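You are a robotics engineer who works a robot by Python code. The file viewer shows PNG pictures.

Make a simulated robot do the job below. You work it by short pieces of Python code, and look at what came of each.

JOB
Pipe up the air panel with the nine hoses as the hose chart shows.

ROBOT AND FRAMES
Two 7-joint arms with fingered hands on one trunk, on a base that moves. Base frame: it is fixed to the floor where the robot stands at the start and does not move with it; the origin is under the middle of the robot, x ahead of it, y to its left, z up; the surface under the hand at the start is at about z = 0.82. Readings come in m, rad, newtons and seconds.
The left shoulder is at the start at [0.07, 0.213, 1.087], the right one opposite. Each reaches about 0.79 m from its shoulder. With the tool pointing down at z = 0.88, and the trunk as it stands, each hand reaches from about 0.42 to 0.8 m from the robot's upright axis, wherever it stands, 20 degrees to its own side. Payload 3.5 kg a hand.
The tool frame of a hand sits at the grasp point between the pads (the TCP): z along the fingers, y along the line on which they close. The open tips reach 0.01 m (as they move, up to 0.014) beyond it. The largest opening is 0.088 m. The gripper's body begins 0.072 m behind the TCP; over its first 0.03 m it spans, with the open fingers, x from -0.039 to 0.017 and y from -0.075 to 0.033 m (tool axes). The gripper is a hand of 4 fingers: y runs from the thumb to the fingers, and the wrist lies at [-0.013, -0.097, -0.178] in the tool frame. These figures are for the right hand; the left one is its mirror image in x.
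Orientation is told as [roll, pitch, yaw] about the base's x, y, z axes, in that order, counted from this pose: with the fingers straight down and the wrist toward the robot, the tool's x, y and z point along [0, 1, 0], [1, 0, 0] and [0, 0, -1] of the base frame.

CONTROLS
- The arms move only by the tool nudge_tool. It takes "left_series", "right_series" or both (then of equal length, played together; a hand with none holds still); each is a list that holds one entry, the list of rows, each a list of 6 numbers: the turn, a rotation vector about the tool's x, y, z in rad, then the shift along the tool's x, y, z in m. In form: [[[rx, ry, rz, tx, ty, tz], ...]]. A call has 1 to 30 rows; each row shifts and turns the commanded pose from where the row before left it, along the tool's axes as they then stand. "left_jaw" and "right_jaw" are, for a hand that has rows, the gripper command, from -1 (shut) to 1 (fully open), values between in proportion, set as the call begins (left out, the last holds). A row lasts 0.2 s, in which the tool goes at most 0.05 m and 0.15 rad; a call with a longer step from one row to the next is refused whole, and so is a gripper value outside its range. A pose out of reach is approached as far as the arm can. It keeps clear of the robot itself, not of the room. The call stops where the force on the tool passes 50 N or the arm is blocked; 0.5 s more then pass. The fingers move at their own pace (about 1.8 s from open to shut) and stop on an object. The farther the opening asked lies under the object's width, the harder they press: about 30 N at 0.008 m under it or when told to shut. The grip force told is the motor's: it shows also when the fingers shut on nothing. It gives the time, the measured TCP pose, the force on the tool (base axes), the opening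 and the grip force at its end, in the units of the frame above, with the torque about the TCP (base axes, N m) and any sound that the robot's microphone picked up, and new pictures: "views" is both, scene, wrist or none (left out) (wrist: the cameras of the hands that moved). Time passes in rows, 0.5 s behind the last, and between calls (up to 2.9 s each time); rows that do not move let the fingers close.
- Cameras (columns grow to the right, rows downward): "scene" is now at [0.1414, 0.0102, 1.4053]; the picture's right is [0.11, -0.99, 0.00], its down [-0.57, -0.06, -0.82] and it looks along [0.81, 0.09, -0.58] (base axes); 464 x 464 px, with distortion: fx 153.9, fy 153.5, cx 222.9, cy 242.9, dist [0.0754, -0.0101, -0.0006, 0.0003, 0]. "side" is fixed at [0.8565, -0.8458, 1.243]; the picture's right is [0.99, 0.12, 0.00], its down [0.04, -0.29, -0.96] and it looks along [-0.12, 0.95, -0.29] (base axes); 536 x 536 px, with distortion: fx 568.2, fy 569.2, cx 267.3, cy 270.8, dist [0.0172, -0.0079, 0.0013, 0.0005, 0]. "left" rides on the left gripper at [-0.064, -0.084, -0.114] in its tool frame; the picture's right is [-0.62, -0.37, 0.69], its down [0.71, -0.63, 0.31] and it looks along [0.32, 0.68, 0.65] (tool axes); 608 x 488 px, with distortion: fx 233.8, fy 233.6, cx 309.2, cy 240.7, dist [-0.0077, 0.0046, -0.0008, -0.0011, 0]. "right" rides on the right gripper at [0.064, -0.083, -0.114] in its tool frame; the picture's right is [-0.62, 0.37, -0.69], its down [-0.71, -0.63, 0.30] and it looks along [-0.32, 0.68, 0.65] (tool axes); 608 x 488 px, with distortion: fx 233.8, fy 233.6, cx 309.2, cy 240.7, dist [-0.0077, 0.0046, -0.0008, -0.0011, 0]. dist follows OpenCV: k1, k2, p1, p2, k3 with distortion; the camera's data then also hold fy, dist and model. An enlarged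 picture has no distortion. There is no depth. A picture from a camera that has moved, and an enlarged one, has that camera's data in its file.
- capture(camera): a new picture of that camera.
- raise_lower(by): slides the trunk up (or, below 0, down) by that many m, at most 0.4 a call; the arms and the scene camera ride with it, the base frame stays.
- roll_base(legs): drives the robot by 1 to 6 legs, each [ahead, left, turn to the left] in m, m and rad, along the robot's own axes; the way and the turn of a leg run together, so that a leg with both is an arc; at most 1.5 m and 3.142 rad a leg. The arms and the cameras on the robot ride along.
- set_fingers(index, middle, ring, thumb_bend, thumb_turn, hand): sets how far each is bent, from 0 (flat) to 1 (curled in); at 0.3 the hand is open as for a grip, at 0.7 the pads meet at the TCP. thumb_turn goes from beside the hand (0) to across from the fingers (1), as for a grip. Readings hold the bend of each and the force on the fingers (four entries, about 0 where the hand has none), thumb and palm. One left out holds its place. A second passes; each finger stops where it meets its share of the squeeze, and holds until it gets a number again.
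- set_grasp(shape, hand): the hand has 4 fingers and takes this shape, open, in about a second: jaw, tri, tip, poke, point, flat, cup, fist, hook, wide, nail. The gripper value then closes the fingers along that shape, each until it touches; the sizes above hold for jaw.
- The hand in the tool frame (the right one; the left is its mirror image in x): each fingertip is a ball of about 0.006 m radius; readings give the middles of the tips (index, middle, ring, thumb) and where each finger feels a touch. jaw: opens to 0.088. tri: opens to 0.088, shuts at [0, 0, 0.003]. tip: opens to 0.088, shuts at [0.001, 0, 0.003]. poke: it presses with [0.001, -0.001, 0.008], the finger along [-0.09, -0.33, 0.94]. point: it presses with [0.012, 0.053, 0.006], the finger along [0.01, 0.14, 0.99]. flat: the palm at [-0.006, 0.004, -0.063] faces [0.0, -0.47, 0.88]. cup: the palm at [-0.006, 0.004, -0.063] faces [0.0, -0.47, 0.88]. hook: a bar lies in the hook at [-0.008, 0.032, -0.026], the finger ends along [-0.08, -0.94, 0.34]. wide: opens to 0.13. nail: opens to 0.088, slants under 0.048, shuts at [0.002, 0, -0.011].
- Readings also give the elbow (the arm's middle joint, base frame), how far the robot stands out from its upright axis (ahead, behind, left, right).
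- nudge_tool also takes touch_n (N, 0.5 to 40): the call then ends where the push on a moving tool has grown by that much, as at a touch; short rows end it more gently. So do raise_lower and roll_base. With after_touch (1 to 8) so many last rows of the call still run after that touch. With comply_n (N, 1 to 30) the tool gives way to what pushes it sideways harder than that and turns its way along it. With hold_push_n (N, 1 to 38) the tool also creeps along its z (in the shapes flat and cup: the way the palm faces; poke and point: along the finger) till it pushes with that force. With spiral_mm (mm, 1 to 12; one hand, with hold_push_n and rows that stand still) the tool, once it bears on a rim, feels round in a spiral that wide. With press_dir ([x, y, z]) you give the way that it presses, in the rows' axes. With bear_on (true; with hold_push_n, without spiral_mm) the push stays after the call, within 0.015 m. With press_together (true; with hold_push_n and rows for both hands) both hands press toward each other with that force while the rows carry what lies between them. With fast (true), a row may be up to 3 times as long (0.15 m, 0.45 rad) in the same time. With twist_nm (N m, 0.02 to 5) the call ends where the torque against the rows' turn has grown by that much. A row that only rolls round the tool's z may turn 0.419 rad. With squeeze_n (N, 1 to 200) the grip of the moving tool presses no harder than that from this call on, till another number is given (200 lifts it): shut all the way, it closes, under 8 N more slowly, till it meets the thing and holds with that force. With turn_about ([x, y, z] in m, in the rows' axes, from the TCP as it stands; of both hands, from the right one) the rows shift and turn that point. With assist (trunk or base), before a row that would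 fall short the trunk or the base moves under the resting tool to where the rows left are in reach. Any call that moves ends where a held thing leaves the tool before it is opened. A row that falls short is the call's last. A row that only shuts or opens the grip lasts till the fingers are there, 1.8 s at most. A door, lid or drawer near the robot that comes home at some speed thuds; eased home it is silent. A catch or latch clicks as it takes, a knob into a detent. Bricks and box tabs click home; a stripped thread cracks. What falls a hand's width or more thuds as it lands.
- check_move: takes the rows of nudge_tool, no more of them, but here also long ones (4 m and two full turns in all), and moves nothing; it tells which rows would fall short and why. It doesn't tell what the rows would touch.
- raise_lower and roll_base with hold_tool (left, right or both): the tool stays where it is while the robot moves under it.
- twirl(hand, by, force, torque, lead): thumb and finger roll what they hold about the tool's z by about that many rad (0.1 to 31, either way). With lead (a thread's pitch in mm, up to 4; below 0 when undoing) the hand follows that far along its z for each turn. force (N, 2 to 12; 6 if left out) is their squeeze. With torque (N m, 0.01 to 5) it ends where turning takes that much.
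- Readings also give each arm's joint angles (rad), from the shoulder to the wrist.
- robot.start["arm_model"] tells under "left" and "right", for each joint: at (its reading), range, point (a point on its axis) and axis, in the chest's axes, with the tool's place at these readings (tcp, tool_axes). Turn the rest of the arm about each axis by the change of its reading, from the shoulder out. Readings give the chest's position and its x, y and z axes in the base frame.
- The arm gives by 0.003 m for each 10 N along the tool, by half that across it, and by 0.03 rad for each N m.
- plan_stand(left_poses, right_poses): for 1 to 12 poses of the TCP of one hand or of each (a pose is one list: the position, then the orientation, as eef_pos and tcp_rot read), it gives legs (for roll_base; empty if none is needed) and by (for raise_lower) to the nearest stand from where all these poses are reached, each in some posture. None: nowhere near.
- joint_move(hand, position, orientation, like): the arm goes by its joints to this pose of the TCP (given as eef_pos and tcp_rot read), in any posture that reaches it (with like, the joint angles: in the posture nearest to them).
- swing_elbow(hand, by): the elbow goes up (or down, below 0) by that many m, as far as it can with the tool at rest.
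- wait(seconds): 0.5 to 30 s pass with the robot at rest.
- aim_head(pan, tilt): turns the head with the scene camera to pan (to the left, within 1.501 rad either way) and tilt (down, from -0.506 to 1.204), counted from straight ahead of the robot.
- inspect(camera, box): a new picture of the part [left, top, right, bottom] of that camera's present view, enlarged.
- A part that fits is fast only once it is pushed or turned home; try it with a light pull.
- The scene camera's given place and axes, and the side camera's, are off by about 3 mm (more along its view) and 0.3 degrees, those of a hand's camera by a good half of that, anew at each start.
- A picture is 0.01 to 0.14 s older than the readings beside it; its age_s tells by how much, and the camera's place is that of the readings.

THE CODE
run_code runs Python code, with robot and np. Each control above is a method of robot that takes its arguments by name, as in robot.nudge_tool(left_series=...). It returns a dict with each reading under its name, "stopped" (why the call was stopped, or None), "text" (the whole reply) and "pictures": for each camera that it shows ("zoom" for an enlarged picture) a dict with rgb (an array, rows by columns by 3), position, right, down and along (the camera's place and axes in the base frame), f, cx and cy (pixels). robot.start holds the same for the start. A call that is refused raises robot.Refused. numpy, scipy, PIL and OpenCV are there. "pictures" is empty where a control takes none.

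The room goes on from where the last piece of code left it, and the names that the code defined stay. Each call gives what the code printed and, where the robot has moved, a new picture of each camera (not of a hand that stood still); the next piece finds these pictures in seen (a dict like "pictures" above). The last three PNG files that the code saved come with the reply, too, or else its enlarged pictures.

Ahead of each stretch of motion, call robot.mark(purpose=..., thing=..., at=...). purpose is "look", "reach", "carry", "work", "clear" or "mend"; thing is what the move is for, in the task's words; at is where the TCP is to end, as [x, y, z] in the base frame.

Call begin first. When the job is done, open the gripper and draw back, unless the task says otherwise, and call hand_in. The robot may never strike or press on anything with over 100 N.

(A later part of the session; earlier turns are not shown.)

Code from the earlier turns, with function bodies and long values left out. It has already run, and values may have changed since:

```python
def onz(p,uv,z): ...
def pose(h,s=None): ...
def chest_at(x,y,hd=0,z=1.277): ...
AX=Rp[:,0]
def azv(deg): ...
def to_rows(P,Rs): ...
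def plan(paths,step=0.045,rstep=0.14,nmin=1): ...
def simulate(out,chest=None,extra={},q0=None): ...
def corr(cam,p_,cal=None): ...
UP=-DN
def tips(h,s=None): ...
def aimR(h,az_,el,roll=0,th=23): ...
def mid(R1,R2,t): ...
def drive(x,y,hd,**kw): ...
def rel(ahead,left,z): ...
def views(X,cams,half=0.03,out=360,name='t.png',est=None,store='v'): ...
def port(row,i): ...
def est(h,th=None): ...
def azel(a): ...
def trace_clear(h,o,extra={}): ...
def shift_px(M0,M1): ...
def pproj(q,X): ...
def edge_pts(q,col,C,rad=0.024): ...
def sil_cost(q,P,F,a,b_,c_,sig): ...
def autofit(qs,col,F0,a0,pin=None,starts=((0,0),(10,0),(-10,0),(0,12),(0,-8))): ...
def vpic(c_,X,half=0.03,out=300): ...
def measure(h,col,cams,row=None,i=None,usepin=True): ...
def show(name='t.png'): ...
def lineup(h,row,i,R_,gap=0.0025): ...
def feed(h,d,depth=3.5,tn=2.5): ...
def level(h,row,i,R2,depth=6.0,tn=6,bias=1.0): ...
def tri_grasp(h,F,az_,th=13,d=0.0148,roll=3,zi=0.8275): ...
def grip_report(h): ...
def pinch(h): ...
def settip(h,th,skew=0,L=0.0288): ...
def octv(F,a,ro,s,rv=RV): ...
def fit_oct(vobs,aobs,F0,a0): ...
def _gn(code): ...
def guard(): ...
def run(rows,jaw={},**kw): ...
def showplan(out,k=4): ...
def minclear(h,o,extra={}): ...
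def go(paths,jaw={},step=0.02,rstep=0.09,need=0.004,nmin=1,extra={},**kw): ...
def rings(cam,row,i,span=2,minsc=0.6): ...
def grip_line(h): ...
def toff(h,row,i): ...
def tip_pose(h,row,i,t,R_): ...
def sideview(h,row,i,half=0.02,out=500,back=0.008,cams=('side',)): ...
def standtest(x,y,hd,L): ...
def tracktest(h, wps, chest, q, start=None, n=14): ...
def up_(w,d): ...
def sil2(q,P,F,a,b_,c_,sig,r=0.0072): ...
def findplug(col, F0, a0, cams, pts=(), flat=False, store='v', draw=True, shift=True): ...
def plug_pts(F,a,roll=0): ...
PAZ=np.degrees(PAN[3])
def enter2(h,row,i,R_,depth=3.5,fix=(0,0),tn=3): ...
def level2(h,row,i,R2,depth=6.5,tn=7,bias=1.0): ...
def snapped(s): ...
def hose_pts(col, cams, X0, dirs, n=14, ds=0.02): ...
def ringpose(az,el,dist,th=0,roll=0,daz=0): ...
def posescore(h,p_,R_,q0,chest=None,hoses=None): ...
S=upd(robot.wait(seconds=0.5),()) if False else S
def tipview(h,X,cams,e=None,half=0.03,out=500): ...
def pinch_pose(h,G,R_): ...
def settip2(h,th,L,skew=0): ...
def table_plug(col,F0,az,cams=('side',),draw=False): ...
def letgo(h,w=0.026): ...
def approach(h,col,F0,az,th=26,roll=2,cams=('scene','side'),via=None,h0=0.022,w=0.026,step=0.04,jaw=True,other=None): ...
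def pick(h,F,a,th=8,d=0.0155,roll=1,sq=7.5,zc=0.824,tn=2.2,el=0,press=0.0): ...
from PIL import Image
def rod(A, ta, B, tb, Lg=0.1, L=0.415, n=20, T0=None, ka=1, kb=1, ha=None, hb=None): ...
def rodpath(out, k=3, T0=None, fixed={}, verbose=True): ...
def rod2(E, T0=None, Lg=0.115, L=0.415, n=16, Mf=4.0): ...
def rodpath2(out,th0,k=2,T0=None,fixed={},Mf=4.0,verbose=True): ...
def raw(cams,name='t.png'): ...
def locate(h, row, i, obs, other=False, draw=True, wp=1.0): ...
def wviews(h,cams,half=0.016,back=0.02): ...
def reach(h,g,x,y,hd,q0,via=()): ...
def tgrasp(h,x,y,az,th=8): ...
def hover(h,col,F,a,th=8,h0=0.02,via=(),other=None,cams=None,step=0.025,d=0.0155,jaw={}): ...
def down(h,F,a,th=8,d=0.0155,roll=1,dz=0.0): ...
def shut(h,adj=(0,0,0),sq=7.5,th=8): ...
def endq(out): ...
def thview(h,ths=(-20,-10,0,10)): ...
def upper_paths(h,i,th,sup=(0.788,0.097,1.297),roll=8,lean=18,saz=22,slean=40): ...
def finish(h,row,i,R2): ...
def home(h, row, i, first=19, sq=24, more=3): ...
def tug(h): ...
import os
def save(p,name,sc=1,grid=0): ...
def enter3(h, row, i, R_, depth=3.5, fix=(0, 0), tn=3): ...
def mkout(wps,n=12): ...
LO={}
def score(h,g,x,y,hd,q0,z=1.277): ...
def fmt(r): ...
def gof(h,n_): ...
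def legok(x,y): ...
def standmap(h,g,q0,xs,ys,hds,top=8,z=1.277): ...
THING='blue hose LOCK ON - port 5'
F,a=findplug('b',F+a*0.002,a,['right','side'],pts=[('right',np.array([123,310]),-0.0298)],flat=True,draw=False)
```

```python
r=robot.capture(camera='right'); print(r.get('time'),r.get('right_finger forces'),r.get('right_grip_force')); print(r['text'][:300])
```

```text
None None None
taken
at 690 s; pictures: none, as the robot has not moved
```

```python
run({'right':[[0.0]*6]}); grip_report('right')
```

```text
t 690.6 stopped None base [0.2483, 0.3007, -0.17] chest z 1.2787
  right [0.6201, -0.1698, 0.8308] [ -7.9  -0.9 -65. ] F [-0.2, 0.3, -0.1] w 0.0092 g 7.4 ff [7.2, 0.0, 0.0, 0.1, 7.3, 0.1] q [1.66, 0.497, 0.382, 1.62, 0.873, 0.487, 0.545] clr (0.1501, 'table', 16)
  > left_mean force: [0.04, -0.16, 0.0]
  > right_mean force: [-0.1, 0.14, -0.15]
  > right_touch: [[0.0002, 0.0074, 0.0033], -, -, [-0.0008, -0.0064, 0.0041]]
  > right joints allow a turn about the tool's z of: [1.222, -3.316]
  > stops so far: 1, the hardest at 52 N
 tips [[1.2, 10.1, 3.2], [-7.0, -2.8, -45.3], [0.4, -10.9, 1.5]] touch [[0.2, 7.4, 3.3], None, [-0.8, -6.4, 4.1]]
at 691 s; pictures: scene, side
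```

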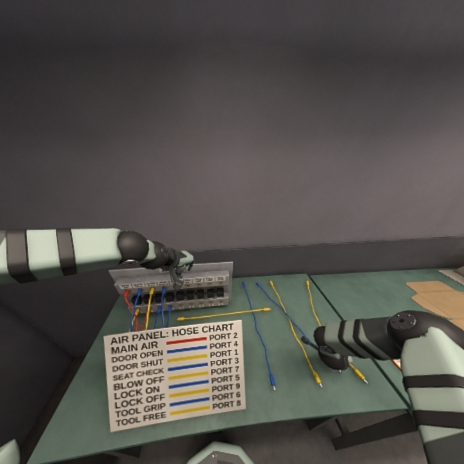

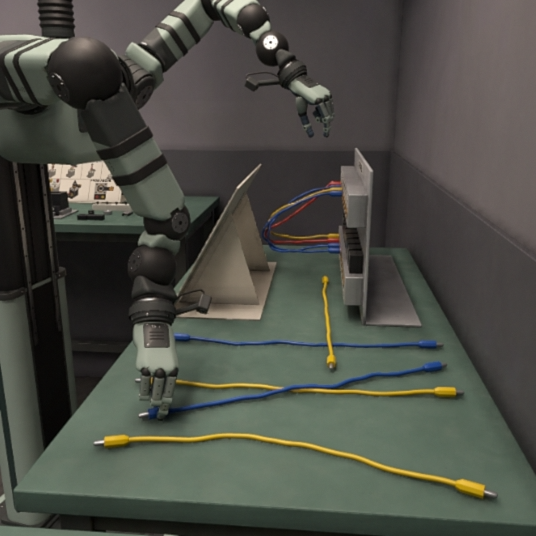

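```python
pr_,Rr_=pose('right'); W2=(np.array([0.69,-0.335,0.95]),aimR('right',246,22,3,8))
robot.mark(purpose='carry',thing=THING,at=W2[0].tolist())
s=go({'right':[(pr_+[0.002,-0.002,0.028],mid(Rr_,W2[1],0.08)),(np.array([0.645,-0.23,0.92]),mid(Rr_,W2[1],0.5)),W2]},step=0.022,rstep=0.09); grip_report('right')
if S['right_touch'][0] is not None and S['right_width']>0.003:
    robot.mark(purpose='reach',thing=THING,at=[0.97,-0.02,0.83])
    s=drive(0.26,0.03,-30,hold_tool='right'); grip_report('right')
```

```text
t 693.9 stopped None base [0.2483, 0.3007, -0.17] chest z 1.2767
  right [0.6909, -0.3352, 0.9504] [-30.5  -2.6 -22.9] F [0.0, -1.0, -0.3] w 0.0088 g 7.3 ff [7.3, 0.1, 0.0, 0.1, 7.1, 0.0] q [1.983, 0.579, -0.054, 1.415, 0.307, 0.353, -0.606] clr (0.2483, 'table', 16)
  > right_touch: [[0.0018, 0.0072, 0.0033], -, -, [0.0012, -0.0066, 0.0035]]
  > right joints allow a turn about the tool's z of: [1.222, -1.396]
  > stops so far: 1, the hardest at 52 N
  off plan mm [ 0.9 -0.2  0.4] deg 0.5
 tips [[1.2, 10.1, 3.2], [-6.8, -1.4, -50.3], [1.1, -10.6, 2.8]] touch [[1.8, 7.2, 3.3], None, [1.2, -6.6, 3.5]]
t 699.9 stopped None base [0.2618, 0.0304, -0.528] chest z 1.2792
  left [0.8202, -0.0752, 1.176] [ 14.6  -3.1 -58.6] F [0.4, -0.1, 0.1] w 0.0291 g 0.0 ff [0.0, 0.1, 0.0, 0.0, 0.1, 0.0] q [2.553, 0.635, 0.688, 2.012, 0.7, 0.058, -0.864] clr (0.2493, 'chart', 0)
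  right [0.6921, -0.3351, 0.9494] [-30.4  -2.8 -22.7] F [-0.5, 1.0, -0.5] w 0.009 g 7.9 ff [7.1, 0.0, 0.0, 0.0, 7.0, 0.0] q [1.878, -0.244, 0.567, 1.538, 1.023, 0.354, -0.049] clr (0.2475, 'table', 16)
  > right_touch: [[0.0001, 0.0075, 0.0027], -, -, [0.0005, -0.0069, 0.0019]]
  > stops so far: 1, the hardest at 52 N
 tips [[-0.7, 10.0, 2.9], [-6.8, -1.4, -50.3], [0.1, -11.4, 1.7]] touch [[0.1, 7.5, 2.7], None, [0.5, -6.9, 1.9]]
at 700 s; pictures: scene, right, left, side
```

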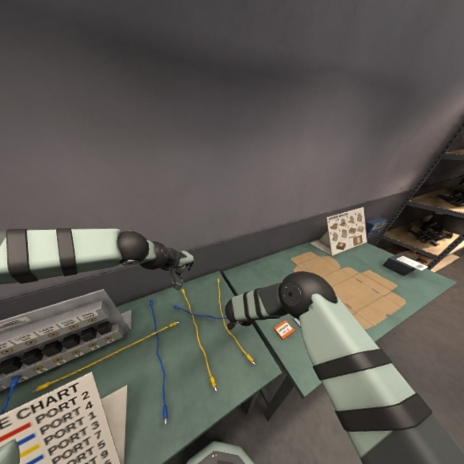

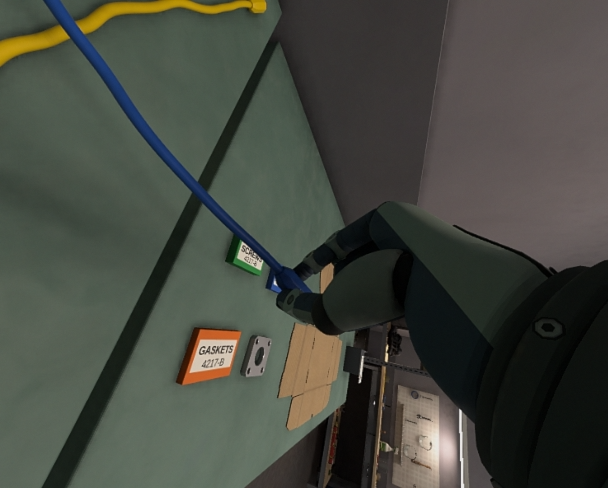

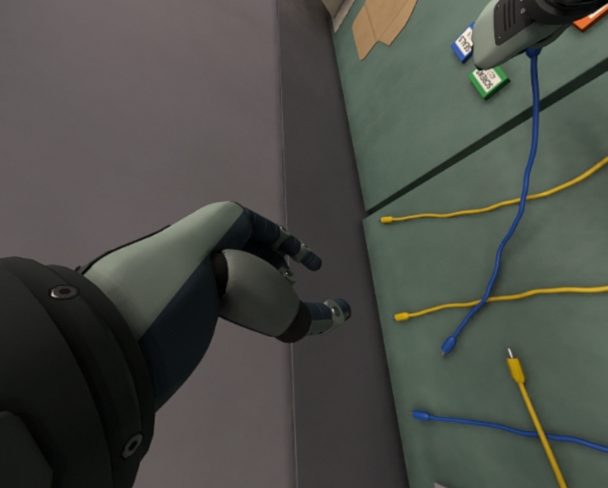

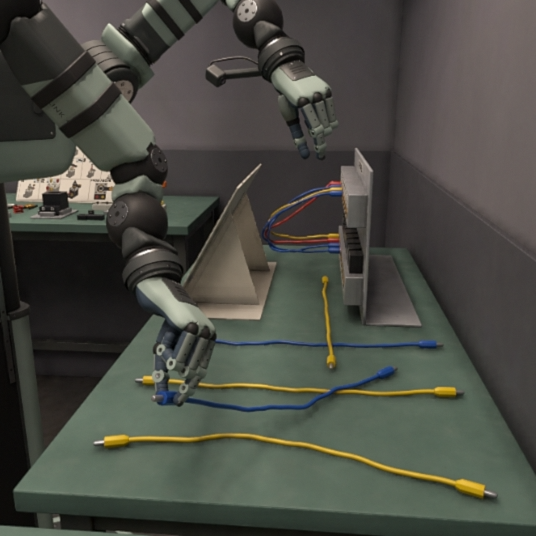

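```python
def seeplug(col,cam,uf,ur,cams):
    q=corr(cam,seen[cam]); Pf=onz(q,uf,0.827); Pr=onz(q,ur,0.827); az_=azel((Pf-Pr)/np.linalg.norm(Pf-Pr))[0]; print(Pf.round(3),az_,np.linalg.norm(Pf-Pr).round(3))
    views((Pf+Pr)/2,list(cams),half=0.03,out=400,name=None)
    return findplug(col,(Pf+Pr)/2+azv(az_)*0.015,azv(az_),list(cams),flat=True)
F,a=seeplug('b','left',(445,351),(455,336),('left','side','scene'))
Image.open('t.png').save('a.png')
g_=tgrasp('left',F[0],F[1],azel(a)[0]); rows,out=plan({'left':[up_(g_,0.06),up_(g_,0.02)]},step=0.035,rstep=0.12); simulate(out); trace_clear('left',out['left'])
F,a=hover('left','b',F,a,step=0.035)
```

```text
[0.95  0.002 0.827] 45.5 0.034
 plug F [0.95   0.0007 0.827 ] az,el (44.4, -0.0) cam shifts [ 0.6 -0.7 -0.1 -1.5] cost -257
 sim left n 14 err 0.0000 clear (0.0514, 'table', 28) limit margin 0.42 q [ 1.57  0.6   0.58  1.23  0.09  0.17 -1.07]
 arm-arm 0.124
left 249ch0 247ch0 243ch0 227pl17 203pl17 183pl17 167pl17 151pl16 135pl16 124pl16 110pl14 101pl13 81ta28 61ta28 51ta28
t 703.8 stopped None base [0.2619, 0.0305, -0.528] chest z 1.2791
  left [0.9382, -0.0095, 0.8553] [  8.3  -1.  -46. ] F [-0.8, -1.0, 0.2] w 0.0291 g 0.1 ff [0.0, 0.0, 0.0, 0.1, 0.1, 0.0] q [1.593, 0.611, 0.572, 1.267, 0.099, 0.183, -1.082] clr (0.0945, 'plate', 12)
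  > right_touch: [[0.0012, 0.0065, 0.0035], -, -, [0.0008, -0.0067, 0.0031]]
  > left joints allow a turn about the tool's z of: [1.047, -1.396]
  > stops so far: 1, the hardest at 52 N
  off plan mm [-0.4  0.9  4.3] deg 0.5
 plug F [0.9504 0.0006 0.8279] az,el (44.7, 0.3) cam shifts [0.2 0. ] cost -168
at 704 s; pictures: scene, left, side, a.png, t.png
```

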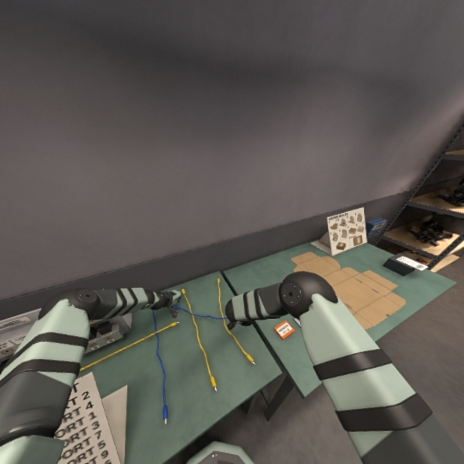

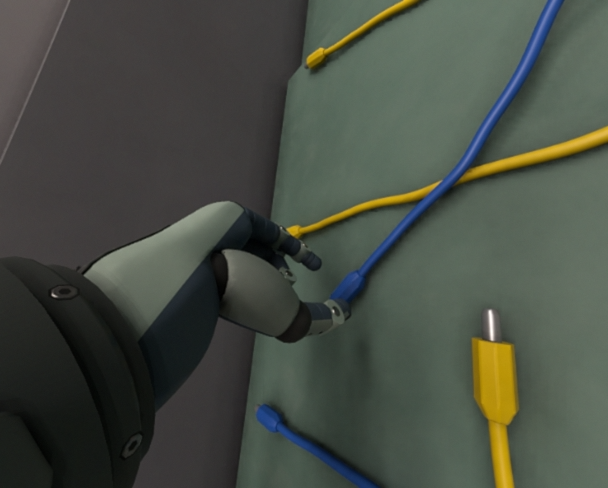

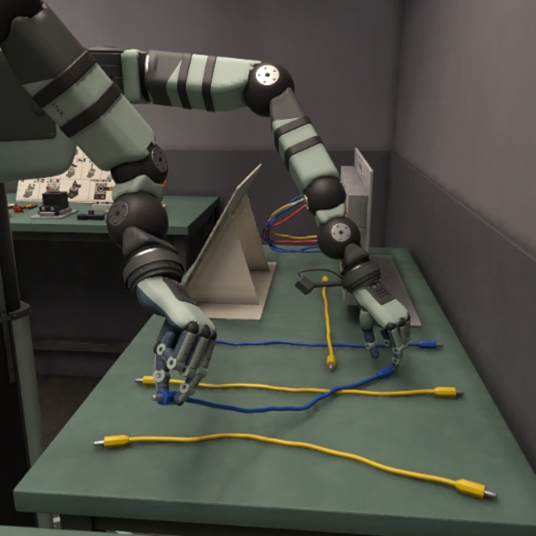

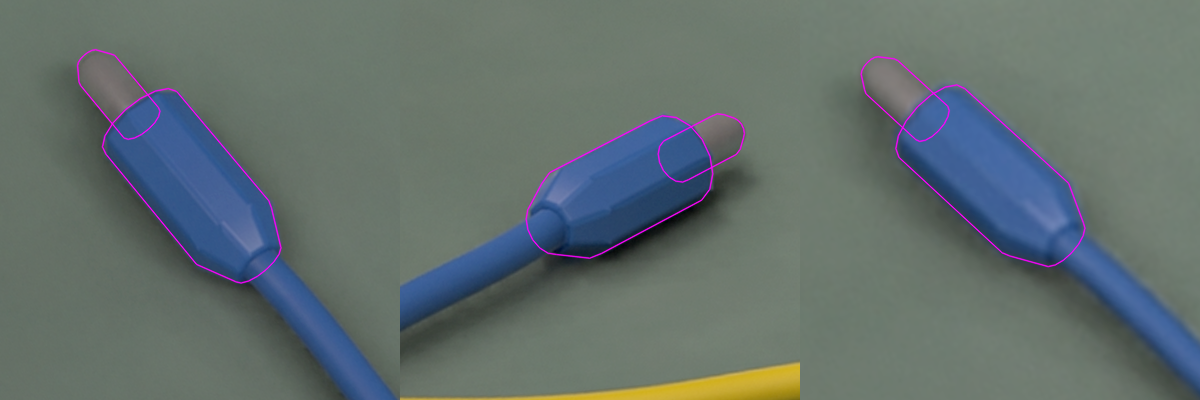

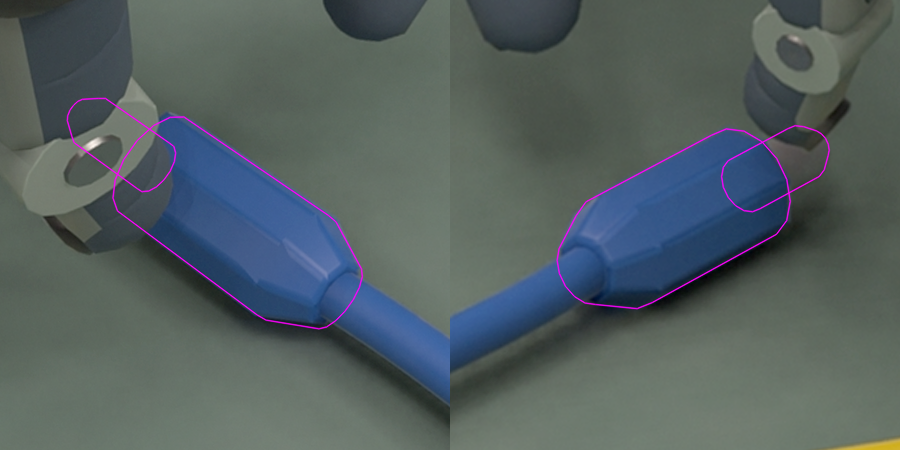

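```python
down('left',F,a,dz=-0.0004)
```

```text
t 706.1 stopped stopped in row 8 (left hand): the force on the tool changed by as much as was asked; the commanded pose now lies on the row's line, as far along as the tool got base [0.2619, 0.0305, -0.528] chest z 1.2791
  left [0.9407, -0.0111, 0.8317] [  7.7  -1.  -44.9] F [-0.2, 0.2, 0.4] w 0.0293 g 0.1 ff [0.1, 0.0, 0.1, 0.1, 0.0, 0.0] q [1.517, 0.578, 0.581, 1.18, 0.066, 0.168, -1.058] clr (0.0956, 'up', 12)
  > right_touch: [[0.0012, 0.0072, 0.0035], -, -, [0.0016, -0.0075, 0.0032]]
  > left joints allow a turn about the tool's z of: [0.873, -1.396]
  > stops so far: 1, the hardest at 52 N
  > stopped in row 8 (left hand): the force on the tool changed by as much as was asked; the commanded pose now lies on the row's line, as far along as the tool got
  off plan mm [ 1.6 -0.6  1.3] deg 0.5
  tips z [0.8287 0.8305] axis z 0.8274 fk-read [-1.2 -0.2  2.3]
at 706 s; pictures: scene, left, side, t.png
```

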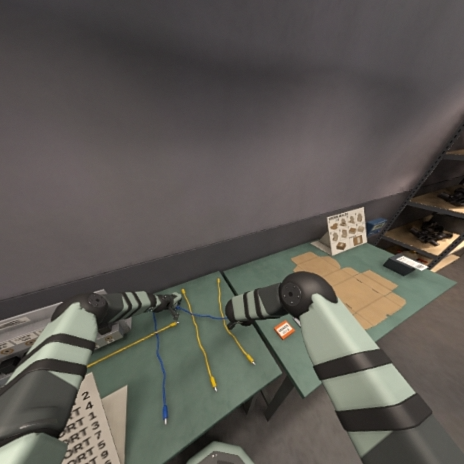

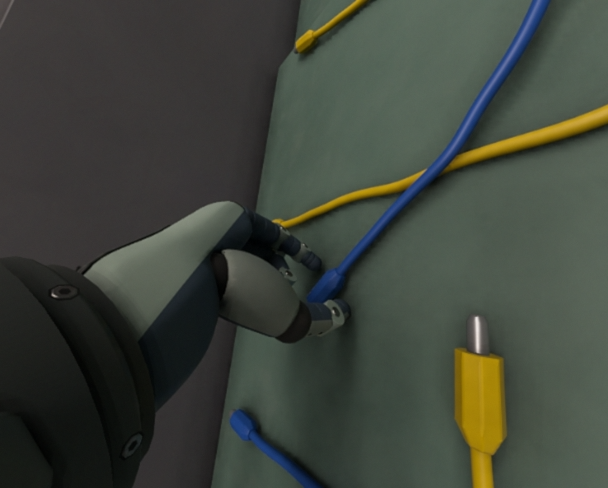

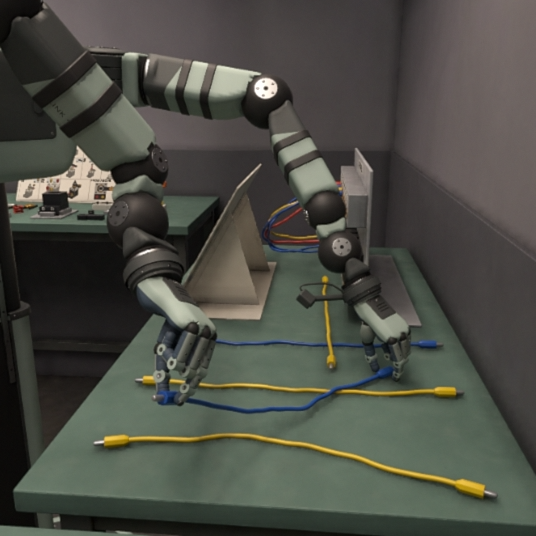

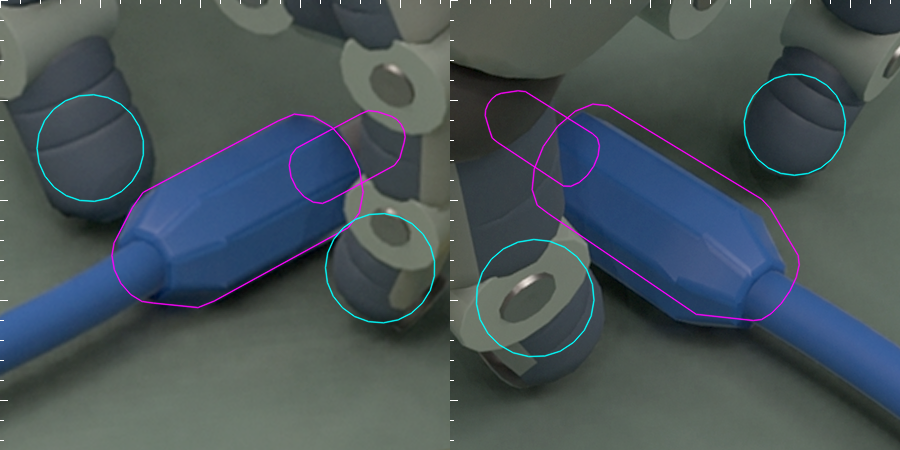

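```python
def shut(h,adj=(0,0,0),sq=7.5,th=8):
    p_,R_=pose(h); adj=np.array(adj,float)/1000
    rows=(to_rows(np.array([p_,p_+adj]),[R_]*2) if np.any(adj) else [])+[[0.0]*6]*(6 if np.any(adj) else 3)
    run({h:rows},{h:-1},squeeze_n=sq); grip_report(h); print('  tips z',tips(h)[[0,3],2].round(4)); settip2(h,th,0.0295)
    tipview(h,pinch(h),['side',h],e=est(h),half=0.025,out=450)
shut('left',adj=(-0.7,0,-1.6))
```

```text
t 708.0 stopped None base [0.2619, 0.0305, -0.528] chest z 1.2791
  left [0.9382, -0.0129, 0.831] [  7.7  -1.  -44.9] F [0.1, 0.0, 0.0] w 0.0098 g 7.6 ff [7.8, 0.1, 0.1, 0.0, 7.6, 0.0] q [1.518, 0.578, 0.581, 1.187, 0.068, 0.173, -1.056] clr (0.0965, 'up', 12)
  > left_mean force: [0.0, 0.02, -0.12]
  > left_touch: [[-0.0009, 0.0064, 0.0031], -, -, [0.0002, -0.0085, 0.0014]]
  > right_mean force: [0.1, 0.32, -0.29]
  > right_touch: [[0.0013, 0.0067, 0.0031], -, -, [0.0008, -0.0075, 0.0039]]
  > left joints allow a turn about the tool's z of: [0.873, -1.396]
  > stops so far: 1, the hardest at 52 N
 tips [[-0.7, 9.1, 2.4], [7.4, -2.9, -45.7], [0.4, -11.8, 2.2]] touch [[-0.9, 6.4, 3.1], None, [0.2, -8.5, 1.4]]
  tips z [0.8287 0.8287]
at 708 s; pictures: scene, left, side, t.png
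```

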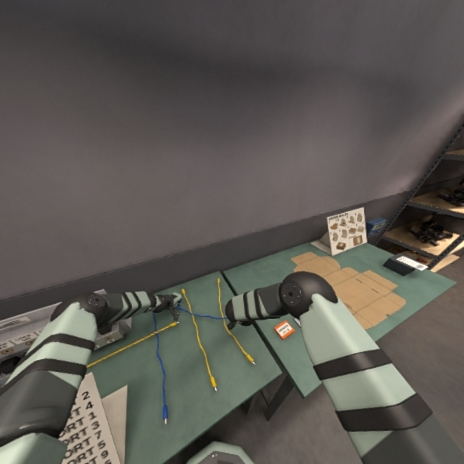

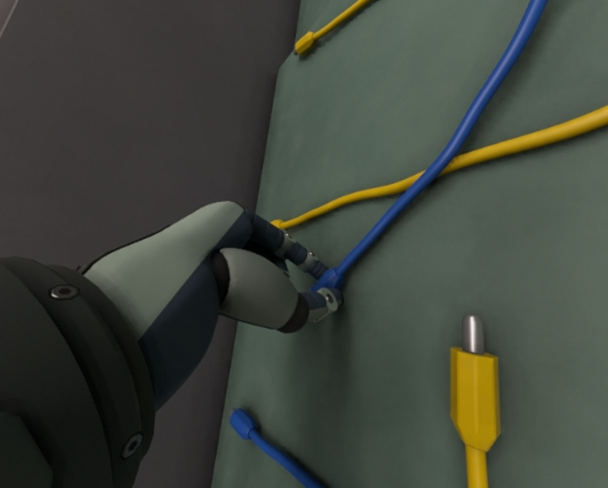

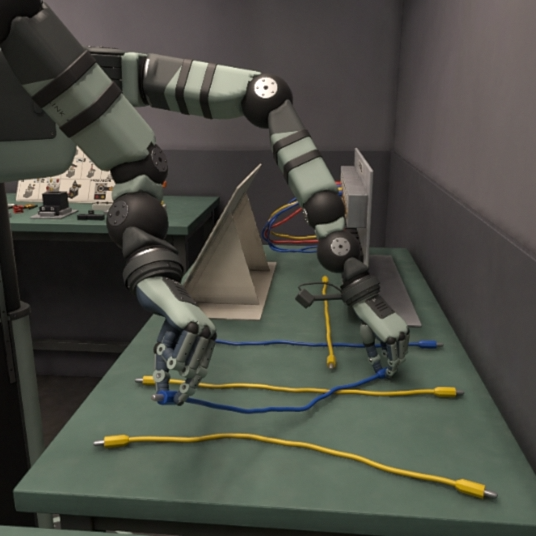

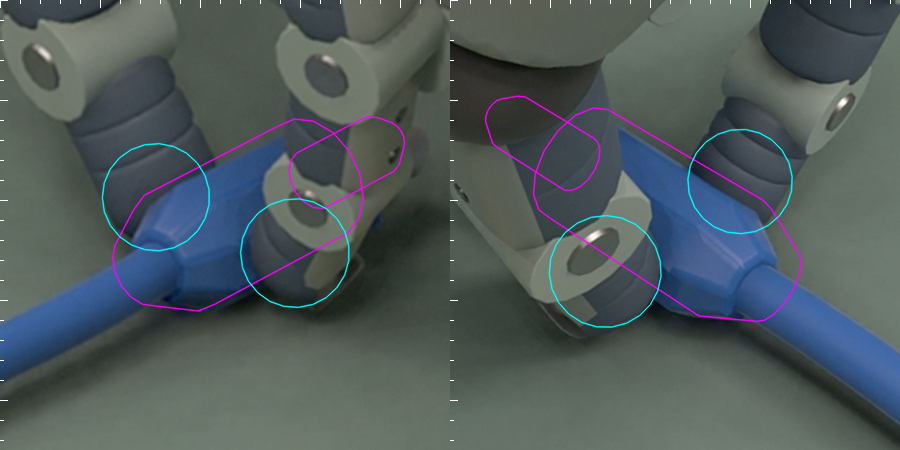

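```python
def travel(z=1.23,ahead=0.51):
    hd=np.degrees(S['robot x, y, heading'][2]); return (rel(ahead,0.17,z),aimR('left',60+hd,27,5,8)),(rel(ahead,-0.18,z),aimR('right',-60+hd,27,5,8))
pl_,Rl_=pose('left'); pr_,Rr_=pose('right'); tL,tR=travel()
paths={'left':[(pl_+[-0.003,-0.003,0.03],Rl_),(pl_*0.55+tL[0]*0.45+[0,-0.01,0],mid(Rl_,tL[1],0.6)),tL],
       'right':[(pr_*0.55+tR[0]*0.45+[0.005,0.01,-0.01],mid(Rr_,tR[1],0.5)),tR]}
rows,out=plan(paths,step=0.035,rstep=0.10); simulate(out)
print('span',np.linalg.norm(out['left'][0]-out['right'][0],axis=1).round(3)); trace_clear('left',out['left'])
qs_=endq(out)
for bx,by in ((0.29,0.43),(0.27,0.44),(0.31,0.42)):
    ch_=chest_at(bx,by); print(bx,by)
    tracktest('right',[(np.array([0.82,0.36,1.05]),aimR('right',-20,0,8,18)),(np.array([0.826,0.42,0.93]),aimR('right',-5,0,8,16)),pinch_pose('right',port('L',5)-AX*0.036-UP*0.008,aimR('right',PAZ,0,7,16)),pinch_pose('right',port('L',5)-AX*0.0155,aimR('right',PAZ+3,0,7,26))],ch_,qs_['right'])
    tracktest('left',[(np.array([0.80,0.52,1.17]),aimR('left',18,0,8,38)),pinch_pose('left',port('U',6)-AX*0.037,aimR('left',PAZ,0,8,18)),pinch_pose('left',port('U',6)-AX*0.0155,aimR('left',PAZ-3,0,8,32))],ch_,qs_['left'])
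```

```text
sim left n 15 err 0.0002 clear (0.0325, 'table', 28) limit margin 0.29 q [ 2.67  0.45  0.83  2.17  0.96  0.21 -0.75]
 sim right n 15 err 0.0002 clear (0.1462, 'table', 28) limit margin 0.16 q [ 2.78  0.38  0.65  2.19  0.79  0.19 -0.74]
 arm-arm 0.189
span [0.422 0.421 0.419 0.412 0.402 0.39  0.378 0.37  0.364 0.358 0.354 0.351 0.349 0.349 0.349 0.35 ]
left 32ta28 44ta28 65ta28 96ta28 126ta28 154ta28 181ch11 198ch16 210ch16 224ch16 238ch0 245ch0 252ch0 259ch0 263ch0 266ch0
0.29 0.43
   right [31up25 e0 m0.22] [14ch19 e0 m0.63] [20lo25 e0 m0.55] [9so25 e0 m0.55] [ 1.58  0.15  0.61  1.27 -0.24 -0.11 -1.94]
   left [103ch19 e0 m0.27] [17up25 e0 m0.33] [7up25 e0 m0.77] [ 1.88  0.38  0.82  1.67  0.    0.04 -1.97]
0.27 0.44
   right [31up25 e0 m0.22] [14ch19 e0 m0.70] [20lo25 e0 m0.54] [9so25 e0 m0.54] [ 1.55  0.15  0.61  1.16 -0.25 -0.2  -1.93]
   left [103ch19 e0 m0.31] [17up25 e0 m0.41] [7up25 e0 m0.71] [ 1.86  0.32  0.82  1.56 -0.01 -0.02 -1.94]
0.31 0.42
   right [31up25 e0 m0.22] [14ch19 e0 m0.55] [20lo25 e0 m0.55] [9so25 e0 m0.55] [ 1.6   0.15  0.62  1.36 -0.23 -0.04 -1.95]
   left [103ch19 e0 m0.21] [17up25 e0 m0.24] [7up25 e0 m0.74] [ 1.89  0.43  0.82  1.77  0.01  0.09 -1.99]
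at 708 s; pictures: none, as the robot has not moved
```

```python
def held(): return all(S[h+'_width']>0.003 and S[h+'_touch'][0] is not None for h in ('left','right'))
robot.mark(purpose='carry',thing=THING,at=[0.80,0.25,1.23])
s=go(paths,step=0.035,rstep=0.10); grip_report('left'); grip_report('right')
if held():
    s=drive(0.29,0.43,0); grip_report('left'); grip_report('right')
save(np.vstack([thview(h,(-10,0,10,20)) for h in ('left','right')]),'t.png')
```

```text
t 712.0 stopped None base [0.2618, 0.0305, -0.528] chest z 1.2794
  left [0.7887, -0.0778, 1.2287] [ 35.   -4.  -62.5] F [0.6, -0.4, 0.2] w 0.0075 g 7.8 ff [7.4, 0.1, 0.0, 0.0, 7.4, 0.1] q [2.686, 0.457, 0.813, 2.18, 0.949, 0.206, -0.756] clr (0.2683, 'chart', 0)
  right [0.6105, -0.3824, 1.2342] [-35.   -4.6   1.7] F [-0.2, 0.3, -0.7] w 0.0088 g 7.6 ff [7.3, 0.0, 0.0, 0.0, 7.3, 0.0] q [2.798, 0.382, 0.653, 2.194, 0.791, 0.175, -0.733] clr (0.5205, 'table', 16)
  > left_touch: [[-0.001, 0.0062, 0.0026], -, -, [0.0001, -0.0073, 0.0029]]
  > right_touch: [[0.0006, 0.007, 0.0026], -, -, [0.0004, -0.0077, 0.0027]]
  > left joints allow a turn about the tool's z of: [2.269, -1.222]
  > right joints allow a turn about the tool's z of: [1.396, -2.269]
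  > stops so far: 1, the hardest at 52 N
  off plan mm [ 0.6  1.8 -1.3] deg 0.5
  off plan mm [-1.3 -0.5  4.2] deg 0.3
 tips [[-1.2, 9.0, 4.0], [6.9, -2.2, -48.6], [-0.8, -12.5, 2.6]] touch [[-1.0, 6.2, 2.6], None, [0.1, -7.3, 2.9]]
 tips [[0.5, 9.8, 2.7], [-6.8, -1.4, -50.3], [1.2, -10.8, 2.6]] touch [[0.6, 7.0, 2.6], None, [0.4, -7.7, 2.7]]
t 714.6 stopped None base [0.287, 0.4247, 0.0] chest z 1.2791
  left [0.7949, 0.607, 1.2293] [ 34.9  -4.4 -32. ] F [0.1, 0.3, 0.5] w 0.0075 g 7.2 ff [7.4, 0.0, 0.1, 0.1, 7.4, 0.1] q [2.683, 0.452, 0.815, 2.176, 0.949, 0.206, -0.754] clr (0.2502, 'chart', 16)
  right [0.7954, 0.2543, 1.2339] [-35.2  -4.5  32.3] F [0.5, 0.1, 0.1] w 0.0096 g 7.6 ff [7.4, 0.0, 0.1, 0.0, 7.4, 0.1] q [2.796, 0.387, 0.649, 2.192, 0.789, 0.176, -0.738] clr (0.2546, 'chart', 16)
  > left_touch: [[-0.0009, 0.006, 0.0031], -, -, [0.0001, -0.007, 0.0027]]
  > right_touch: [[0.0008, 0.0067, 0.0027], -, -, [0.0004, -0.0073, 0.0023]]
  > stops so far: 1, the hardest at 52 N
 tips [[-1.2, 9.0, 4.0], [6.9, -2.2, -48.6], [-0.6, -12.5, 2.4]] touch [[-0.9, 6.0, 3.1], None, [0.1, -7.0, 2.7]]
 tips [[0.5, 9.8, 2.7], [-6.8, -1.4, -50.3], [-0.6, -11.1, 1.6]] touch [[0.8, 6.7, 2.7], None, [0.4, -7.3, 2.3]]
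at 715 s; pictures: scene, right, left, side, t.png
```

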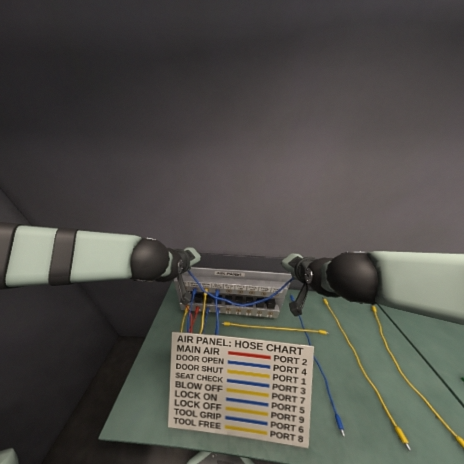

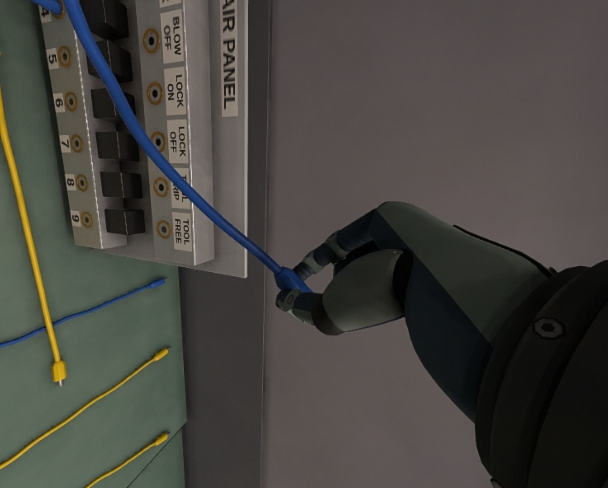

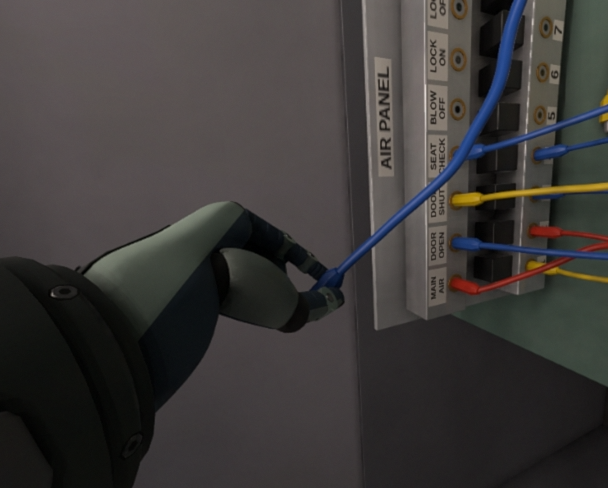

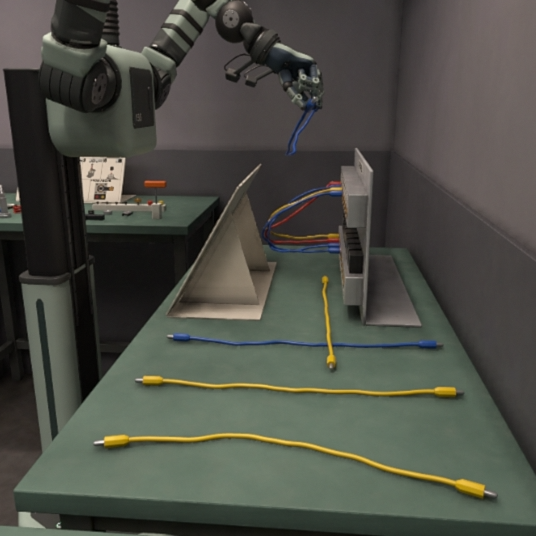

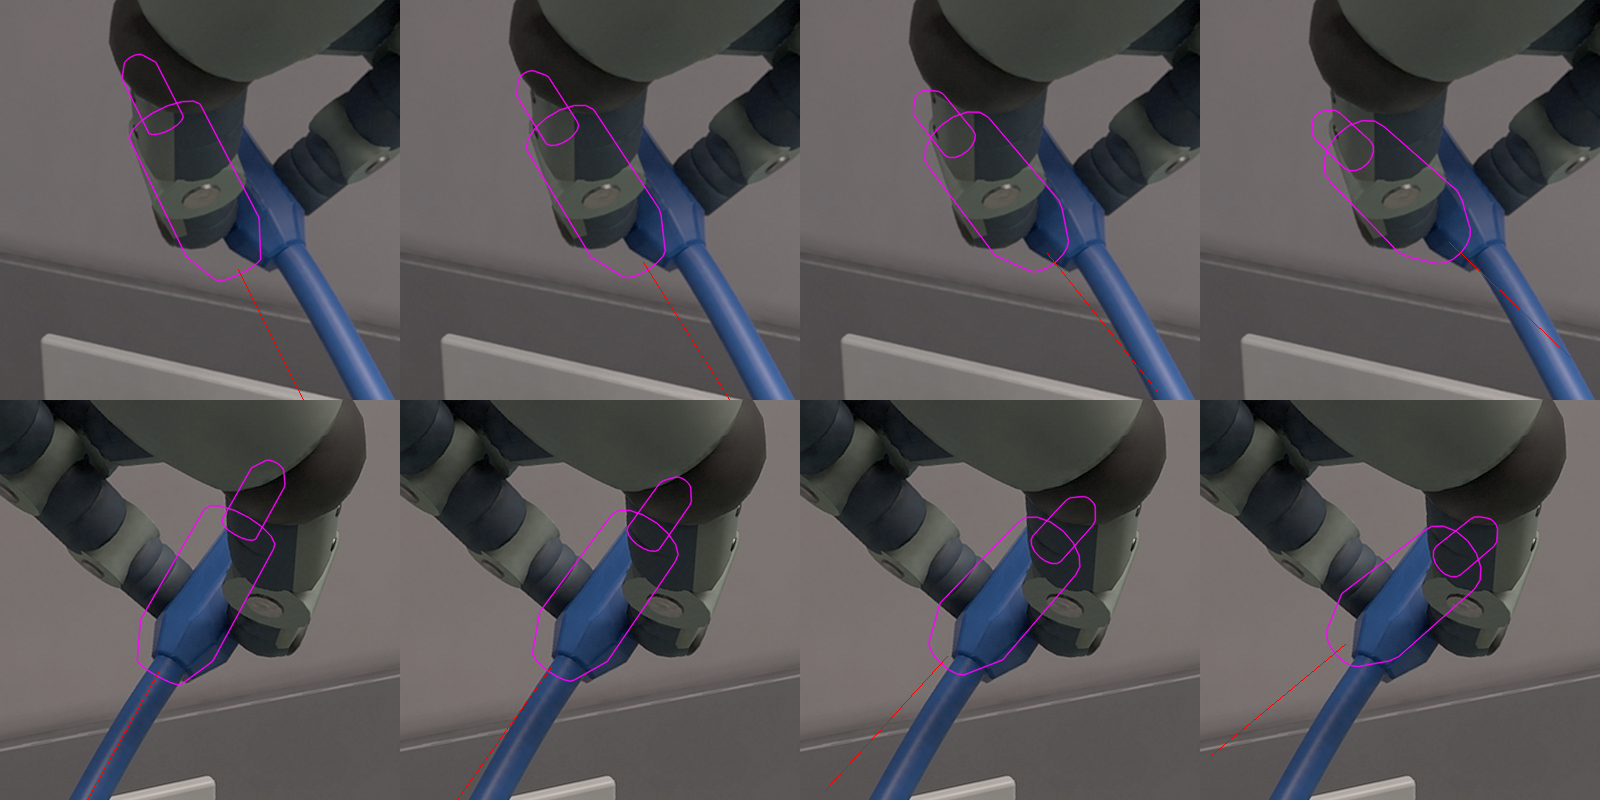

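```python
CAMT={'left':np.array([-0.064,-0.084,-0.114]),'right':np.array([0.064,-0.083,-0.114])}
def fresh():
    global S
    S=dict(S); ds=[]
    for h in ('left','right'):
        q=robot.capture(camera=h)['pictures'][h]; p_,R_=pose(h); pn=np.array(q['position'])-R_@CAMT[h]; ds.append(pn-p_); S[h+'_eef_pos']=pn.tolist()
    d=np.mean(ds,0); print('settled by',(np.array(ds)*1000).round(1).tolist())
    S['chest position']=(np.array(S['chest position'])+[d[0],d[1],0]).tolist(); b=S['robot x, y, heading']; S['robot x, y, heading']=[b[0]+d[0],b[1]+d[1],b[2]]
fresh()
def lower_paths(j,th=0,sup=(0.80,0.05,1.17),roll=7,lean=16,dy=0.075):
    settip2('right',th,0.029); R_=aimR('right',PAZ+2,0,roll,lean); g=tip_pose('right','L',j,(-8,0,0),R_); pr_,Rr_=pose('right'); pl_,Rl_=pose('left'); P=port('L',j); y=P[1]; dx=P[0]-0.8673
    gs=(np.array([sup[0]+dx,y+sup[1],sup[2]]),aimR('left',18,0,8,38))
    return {'right':[(np.array([0.812+dx,max(y-dy-0.06,min(pr_[1]+0.04,y-dy)),1.12]),aimR('right',-28,0,7,25)),(np.array([0.823+dx,y-dy,1.03]),aimR('right',-10,0,7,18)),(np.array([0.826+dx,y-dy*0.5,0.94]),aimR('right',-3,0,roll,lean)),g],
            'left':[(pl_*0.5+gs[0]*0.5+[0,0.0,0.045],mid(Rl_,gs[1],0.5)),gs]},R_
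paths,Ri_=lower_paths(5,th=0)
rows,out=plan(paths,step=0.028,rstep=0.10); simulate(out); trace_clear('right',out['right']); res,Tl,th_e=rodpath2(out,(-3,-3),k=2,Mf=7)
```

```text
settled by [[-0.5, -3.7, -0.3], [-0.6, -2.2, -1.2]]
 sim right n 20 err 0.0002 clear (0.0194, 'up', 17) limit margin 0.18 q [ 1.55  0.15  0.65  1.2  -0.17 -0.28 -1.84]
 sim left n 20 err 0.0001 clear (0.1032, 'chart', 19) limit margin 0.28 q [ 2.38  0.67  0.81  2.19  0.35  0.33 -1.61]
 arm-arm 0.149
right 154pl28 151pl28 144pl28 134pl28 123pl28 112pl29 100pl29 90pl29 81pl29 71ch19 56up29 42up29 28up25 24up25 22up25 22up25 24up23 23up23 22up17 19up17 19up17
0 l (61.4, 38.0) th -3 ky 1 kp -4| r (-61.3, 38.3) th -3 ky 1 kp 4| mid [0.752 0.427 1.115] xmin 0.752 zmin 1.115 clear 0.092 chart
2 l (59.4, 38.5) th -4 ky -0 kp -5| r (-57.1, 37.2) th -4 ky 1 kp 5| mid [0.747 0.433 1.105] xmin 0.747 zmin 1.105 clear 0.084 chart
4 l (56.7, 46.2) th -11 ky -2 kp -6| r (-48.8, 34.9) th -4 ky 0 kp 6| mid [0.741 0.449 1.084] xmin 0.741 zmin 1.083 clear 0.076 chart
6 l (54.1, 52.0) th -17 ky -3 kp -6| r (-41.4, 36.4) th -9 ky 1 kp 5| mid [0.739 0.467 1.065] xmin 0.739 zmin 1.059 clear 0.077 chart
8 l (50.4, 52.7) th -17 ky -5 kp -6| r (-33.7, 34.2) th -9 ky 1 kp 5| mid [0.73  0.485 1.053] xmin 0.730 zmin 1.037 clear 0.072 chart
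10 l (46.8, 53.3) th -18 ky -7 kp -5| r (-25.1, 31.5) th -10 ky 2 kp 5| mid [0.719 0.502 1.047] xmin 0.718 zmin 1.017 clear 0.063 chart
12 l (43.0, 53.8) th -18 ky -8 kp -3| r (-16.7, 28.7) th -10 ky 3 kp 4| mid [0.706 0.51  1.043] xmin 0.704 zmin 0.994 clear 0.052 chart
14 l (39.2, 54.2) th -18 ky -8 kp -1| r (-11.2, 27.0) th -10 ky 3 kp 1| mid [0.697 0.507 1.033] xmin 0.694 zmin 0.963 clear 0.048 chart
16 l (35.4, 54.5) th -18 ky -6 kp -0| r (-7.3, 26.0) th -10 ky 4 kp -2| mid [0.694 0.498 1.015] xmin 0.691 zmin 0.924 clear 0.053 chart
18 l (31.6, 54.9) th -18 ky -4 kp 0| r (-2.3, 25.6) th -10 ky 3 kp -5| mid [0.694 0.488 0.991] xmin 0.691 zmin 0.884 clear 0.051 low
20 l (29.6, 55.1) th -18 ky -4 kp 0| r (0.4, 25.4) th -10 ky 2 kp -6| mid [0.696 0.483 0.977] xmin 0.693 zmin 0.865 clear 0.045 table
at 715 s; pictures: none, as the robot has not moved
```

```python
def lower_paths(j,th=0,sup=(0.80,0.05,1.19),roll=7,lean=16,dy=0.075,slean=50):
    settip2('right',th,0.029); R_=aimR('right',PAZ+2,0,roll,lean); g=tip_pose('right','L',j,(-8,0,0),R_); pr_,Rr_=pose('right'); pl_,Rl_=pose('left'); P=port('L',j); y=P[1]; dx=P[0]-0.8673
    gs=(np.array([sup[0]+dx,y+sup[1],sup[2]]),aimR('left',20,0,8,slean))
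    return {'right':[(np.array([0.812+dx,max(y-dy-0.09,min(pr_[1]+0.03,y-dy)),1.12]),aimR('right',-36,0,7,32)),(np.array([0.823+dx,y-dy-0.01,1.03]),aimR('right',-12,0,7,21)),(np.array([0.826+dx,y-dy*0.5,0.94]),aimR('right',-3,0,roll,lean+1)),g],
            'left':[(pl_*0.7+gs[0]*0.3+[0,0.0,0.035],aimR('left',48,0,6,slean-2)),gs]},R_
paths,Ri_=lower_paths(5,th=0)
rows,out=plan(paths,step=0.028,rstep=0.10); simulate(out); trace_clear('right',out['right']); res,Tl,th_e=rodpath2(out,(-3,-3),k=2,Mf=7)
```

```text
sim right n 20 err 0.0000 clear (0.0182, 'chart', 19) limit margin 0.18 q [ 1.56  0.14  0.64  1.2  -0.18 -0.28 -1.83]
 sim left n 20 err 0.0002 clear (0.0968, 'chart', 19) limit margin 0.22 q [ 2.43  0.6   0.81  2.29  0.41  0.6  -1.58]
 arm-arm 0.158
right 154pl28 148pl28 134pl28 116pl28 101pl29 88pl29 70ch19 57ch19 47ch19 39ch19 32ch19 26ch19 20ch19 18ch19 24ch19 22up25 25up23 24up23 23up17 20up17 19up17
0 l (61.4, 38.0) th -3 ky 1 kp -4| r (-61.3, 38.3) th -3 ky 1 kp 4| mid [0.752 0.427 1.115] xmin 0.752 zmin 1.115 clear 0.092 chart
2 l (60.5, 40.3) th -4 ky 0 kp -5| r (-57.3, 37.9) th -4 ky 1 kp 4| mid [0.75  0.436 1.102] xmin 0.750 zmin 1.101 clear 0.087 chart
4 l (58.8, 44.8) th -4 ky -1 kp -6| r (-49.4, 36.7) th -4 ky 2 kp 3| mid [0.747 0.456 1.082] xmin 0.747 zmin 1.074 clear 0.082 chart
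6 l (57.1, 49.2) th -5 ky -3 kp -6| r (-41.5, 35.7) th -4 ky 3 kp 3| mid [0.743 0.473 1.069] xmin 0.743 zmin 1.051 clear 0.077 up
8 l (54.9, 52.7) th -5 ky -4 kp -6| r (-33.1, 32.7) th -4 ky 4 kp 3| mid [0.736 0.488 1.059] xmin 0.735 zmin 1.030 clear 0.064 up
10 l (50.7, 53.2) th -5 ky -6 kp -5| r (-24.9, 29.4) th -4 ky 4 kp 3| mid [0.723 0.501 1.052] xmin 0.721 zmin 1.013 clear 0.061 up
12 l (46.5, 53.6) th -6 ky -8 kp -4| r (-17.0, 26.1) th -5 ky 4 kp 3| mid [0.709 0.507 1.047] xmin 0.707 zmin 0.994 clear 0.054 chart
14 l (42.3, 54.0) th -6 ky -7 kp -2| r (-11.6, 23.9) th -5 ky 4 kp 1| mid [0.699 0.506 1.039] xmin 0.697 zmin 0.966 clear 0.048 chart
16 l (38.0, 54.4) th -6 ky -6 kp -1| r (-6.8, 21.9) th -5 ky 4 kp -3| mid [0.696 0.496 1.026] xmin 0.693 zmin 0.928 clear 0.052 chart
18 l (33.7, 54.7) th -6 ky -4 kp -1| r (-1.5, 20.7) th -4 ky 3 kp -6| mid [0.699 0.485 1.007] xmin 0.696 zmin 0.891 clear 0.052 low
20 l (31.6, 54.9) th -6 ky -3 kp -1| r (1.2, 20.0) th -4 ky 3 kp -8| mid [0.703 0.48  0.994] xmin 0.699 zmin 0.872 clear 0.049 low
at 715 s; pictures: none, as the robot has not moved
```

```python
robot.mark(purpose='carry',thing=THING,at=paths['right'][-1][0].tolist())
s=go(paths,step=0.028,rstep=0.10); grip_report('left'); grip_report('right')
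def look(h,row,i,half=0.018):
    o='left' if h=='right' else 'right'
    sideview(h,row,i,cams=('side',h,o),back=0.018,half=0.03); raw(('side',h,o),'a.png'); wviews(h,(h,o),half=half); os.remove('t.png')
look('right','L',5)
```

```text
t 719.7 stopped None base [0.2871, 0.4243, 0.0] chest z 1.2784
  right [0.8325, 0.4609, 0.8904] [-15.6  -7.2  93.5] F [0.3, 0.4, -0.4] w 0.0088 g 7.9 ff [7.2, 0.1, 0.0, 0.1, 7.3, 0.1] q [1.585, 0.143, 0.63, 1.241, -0.185, -0.257, -1.813] clr (0.0306, 'up', 16)
  left [0.8008, 0.5122, 1.1916] [ 50.2  -7.8 -70.2] F [0.1, 0.6, -0.6] w 0.0081 g 6.7 ff [7.1, 0.0, 0.0, 0.1, 7.4, 0.0] q [2.443, 0.616, 0.822, 2.311, 0.424, 0.604, -1.58] clr (0.1775, 'chart', 16)
  > left_touch: [[-0.0009, 0.0055, 0.0037], -, -, [-0.0001, -0.0078, 0.0027]]
  > right_touch: [[0.001, 0.0071, 0.0023], -, -, [0.0015, -0.0074, 0.0031]]
  > left joints allow a turn about the tool's z of: [2.094, -0.349]
  > right joints allow a turn about the tool's z of: [3.142, -1.222]
  > stops so far: 1, the hardest at 52 N
  off plan mm [ 1.4 -0.3  4.4] deg 0.5
  off plan mm [0.7 0.1 1.6] deg 0.3
 tips [[-1.5, 8.9, 2.4], [6.9, -2.2, -48.6], [0.1, -12.1, 1.8]] touch [[-0.9, 5.5, 3.7], None, [-0.1, -7.8, 2.7]]
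 tips [[0.5, 9.8, 2.7], [-6.8, -1.4, -50.3], [1.0, -11.5, 3.2]] touch [[1.0, 7.1, 2.3], None, [1.5, -7.4, 3.1]]
at 720 s; pictures: scene, right, left, side, a.png, w.png
```

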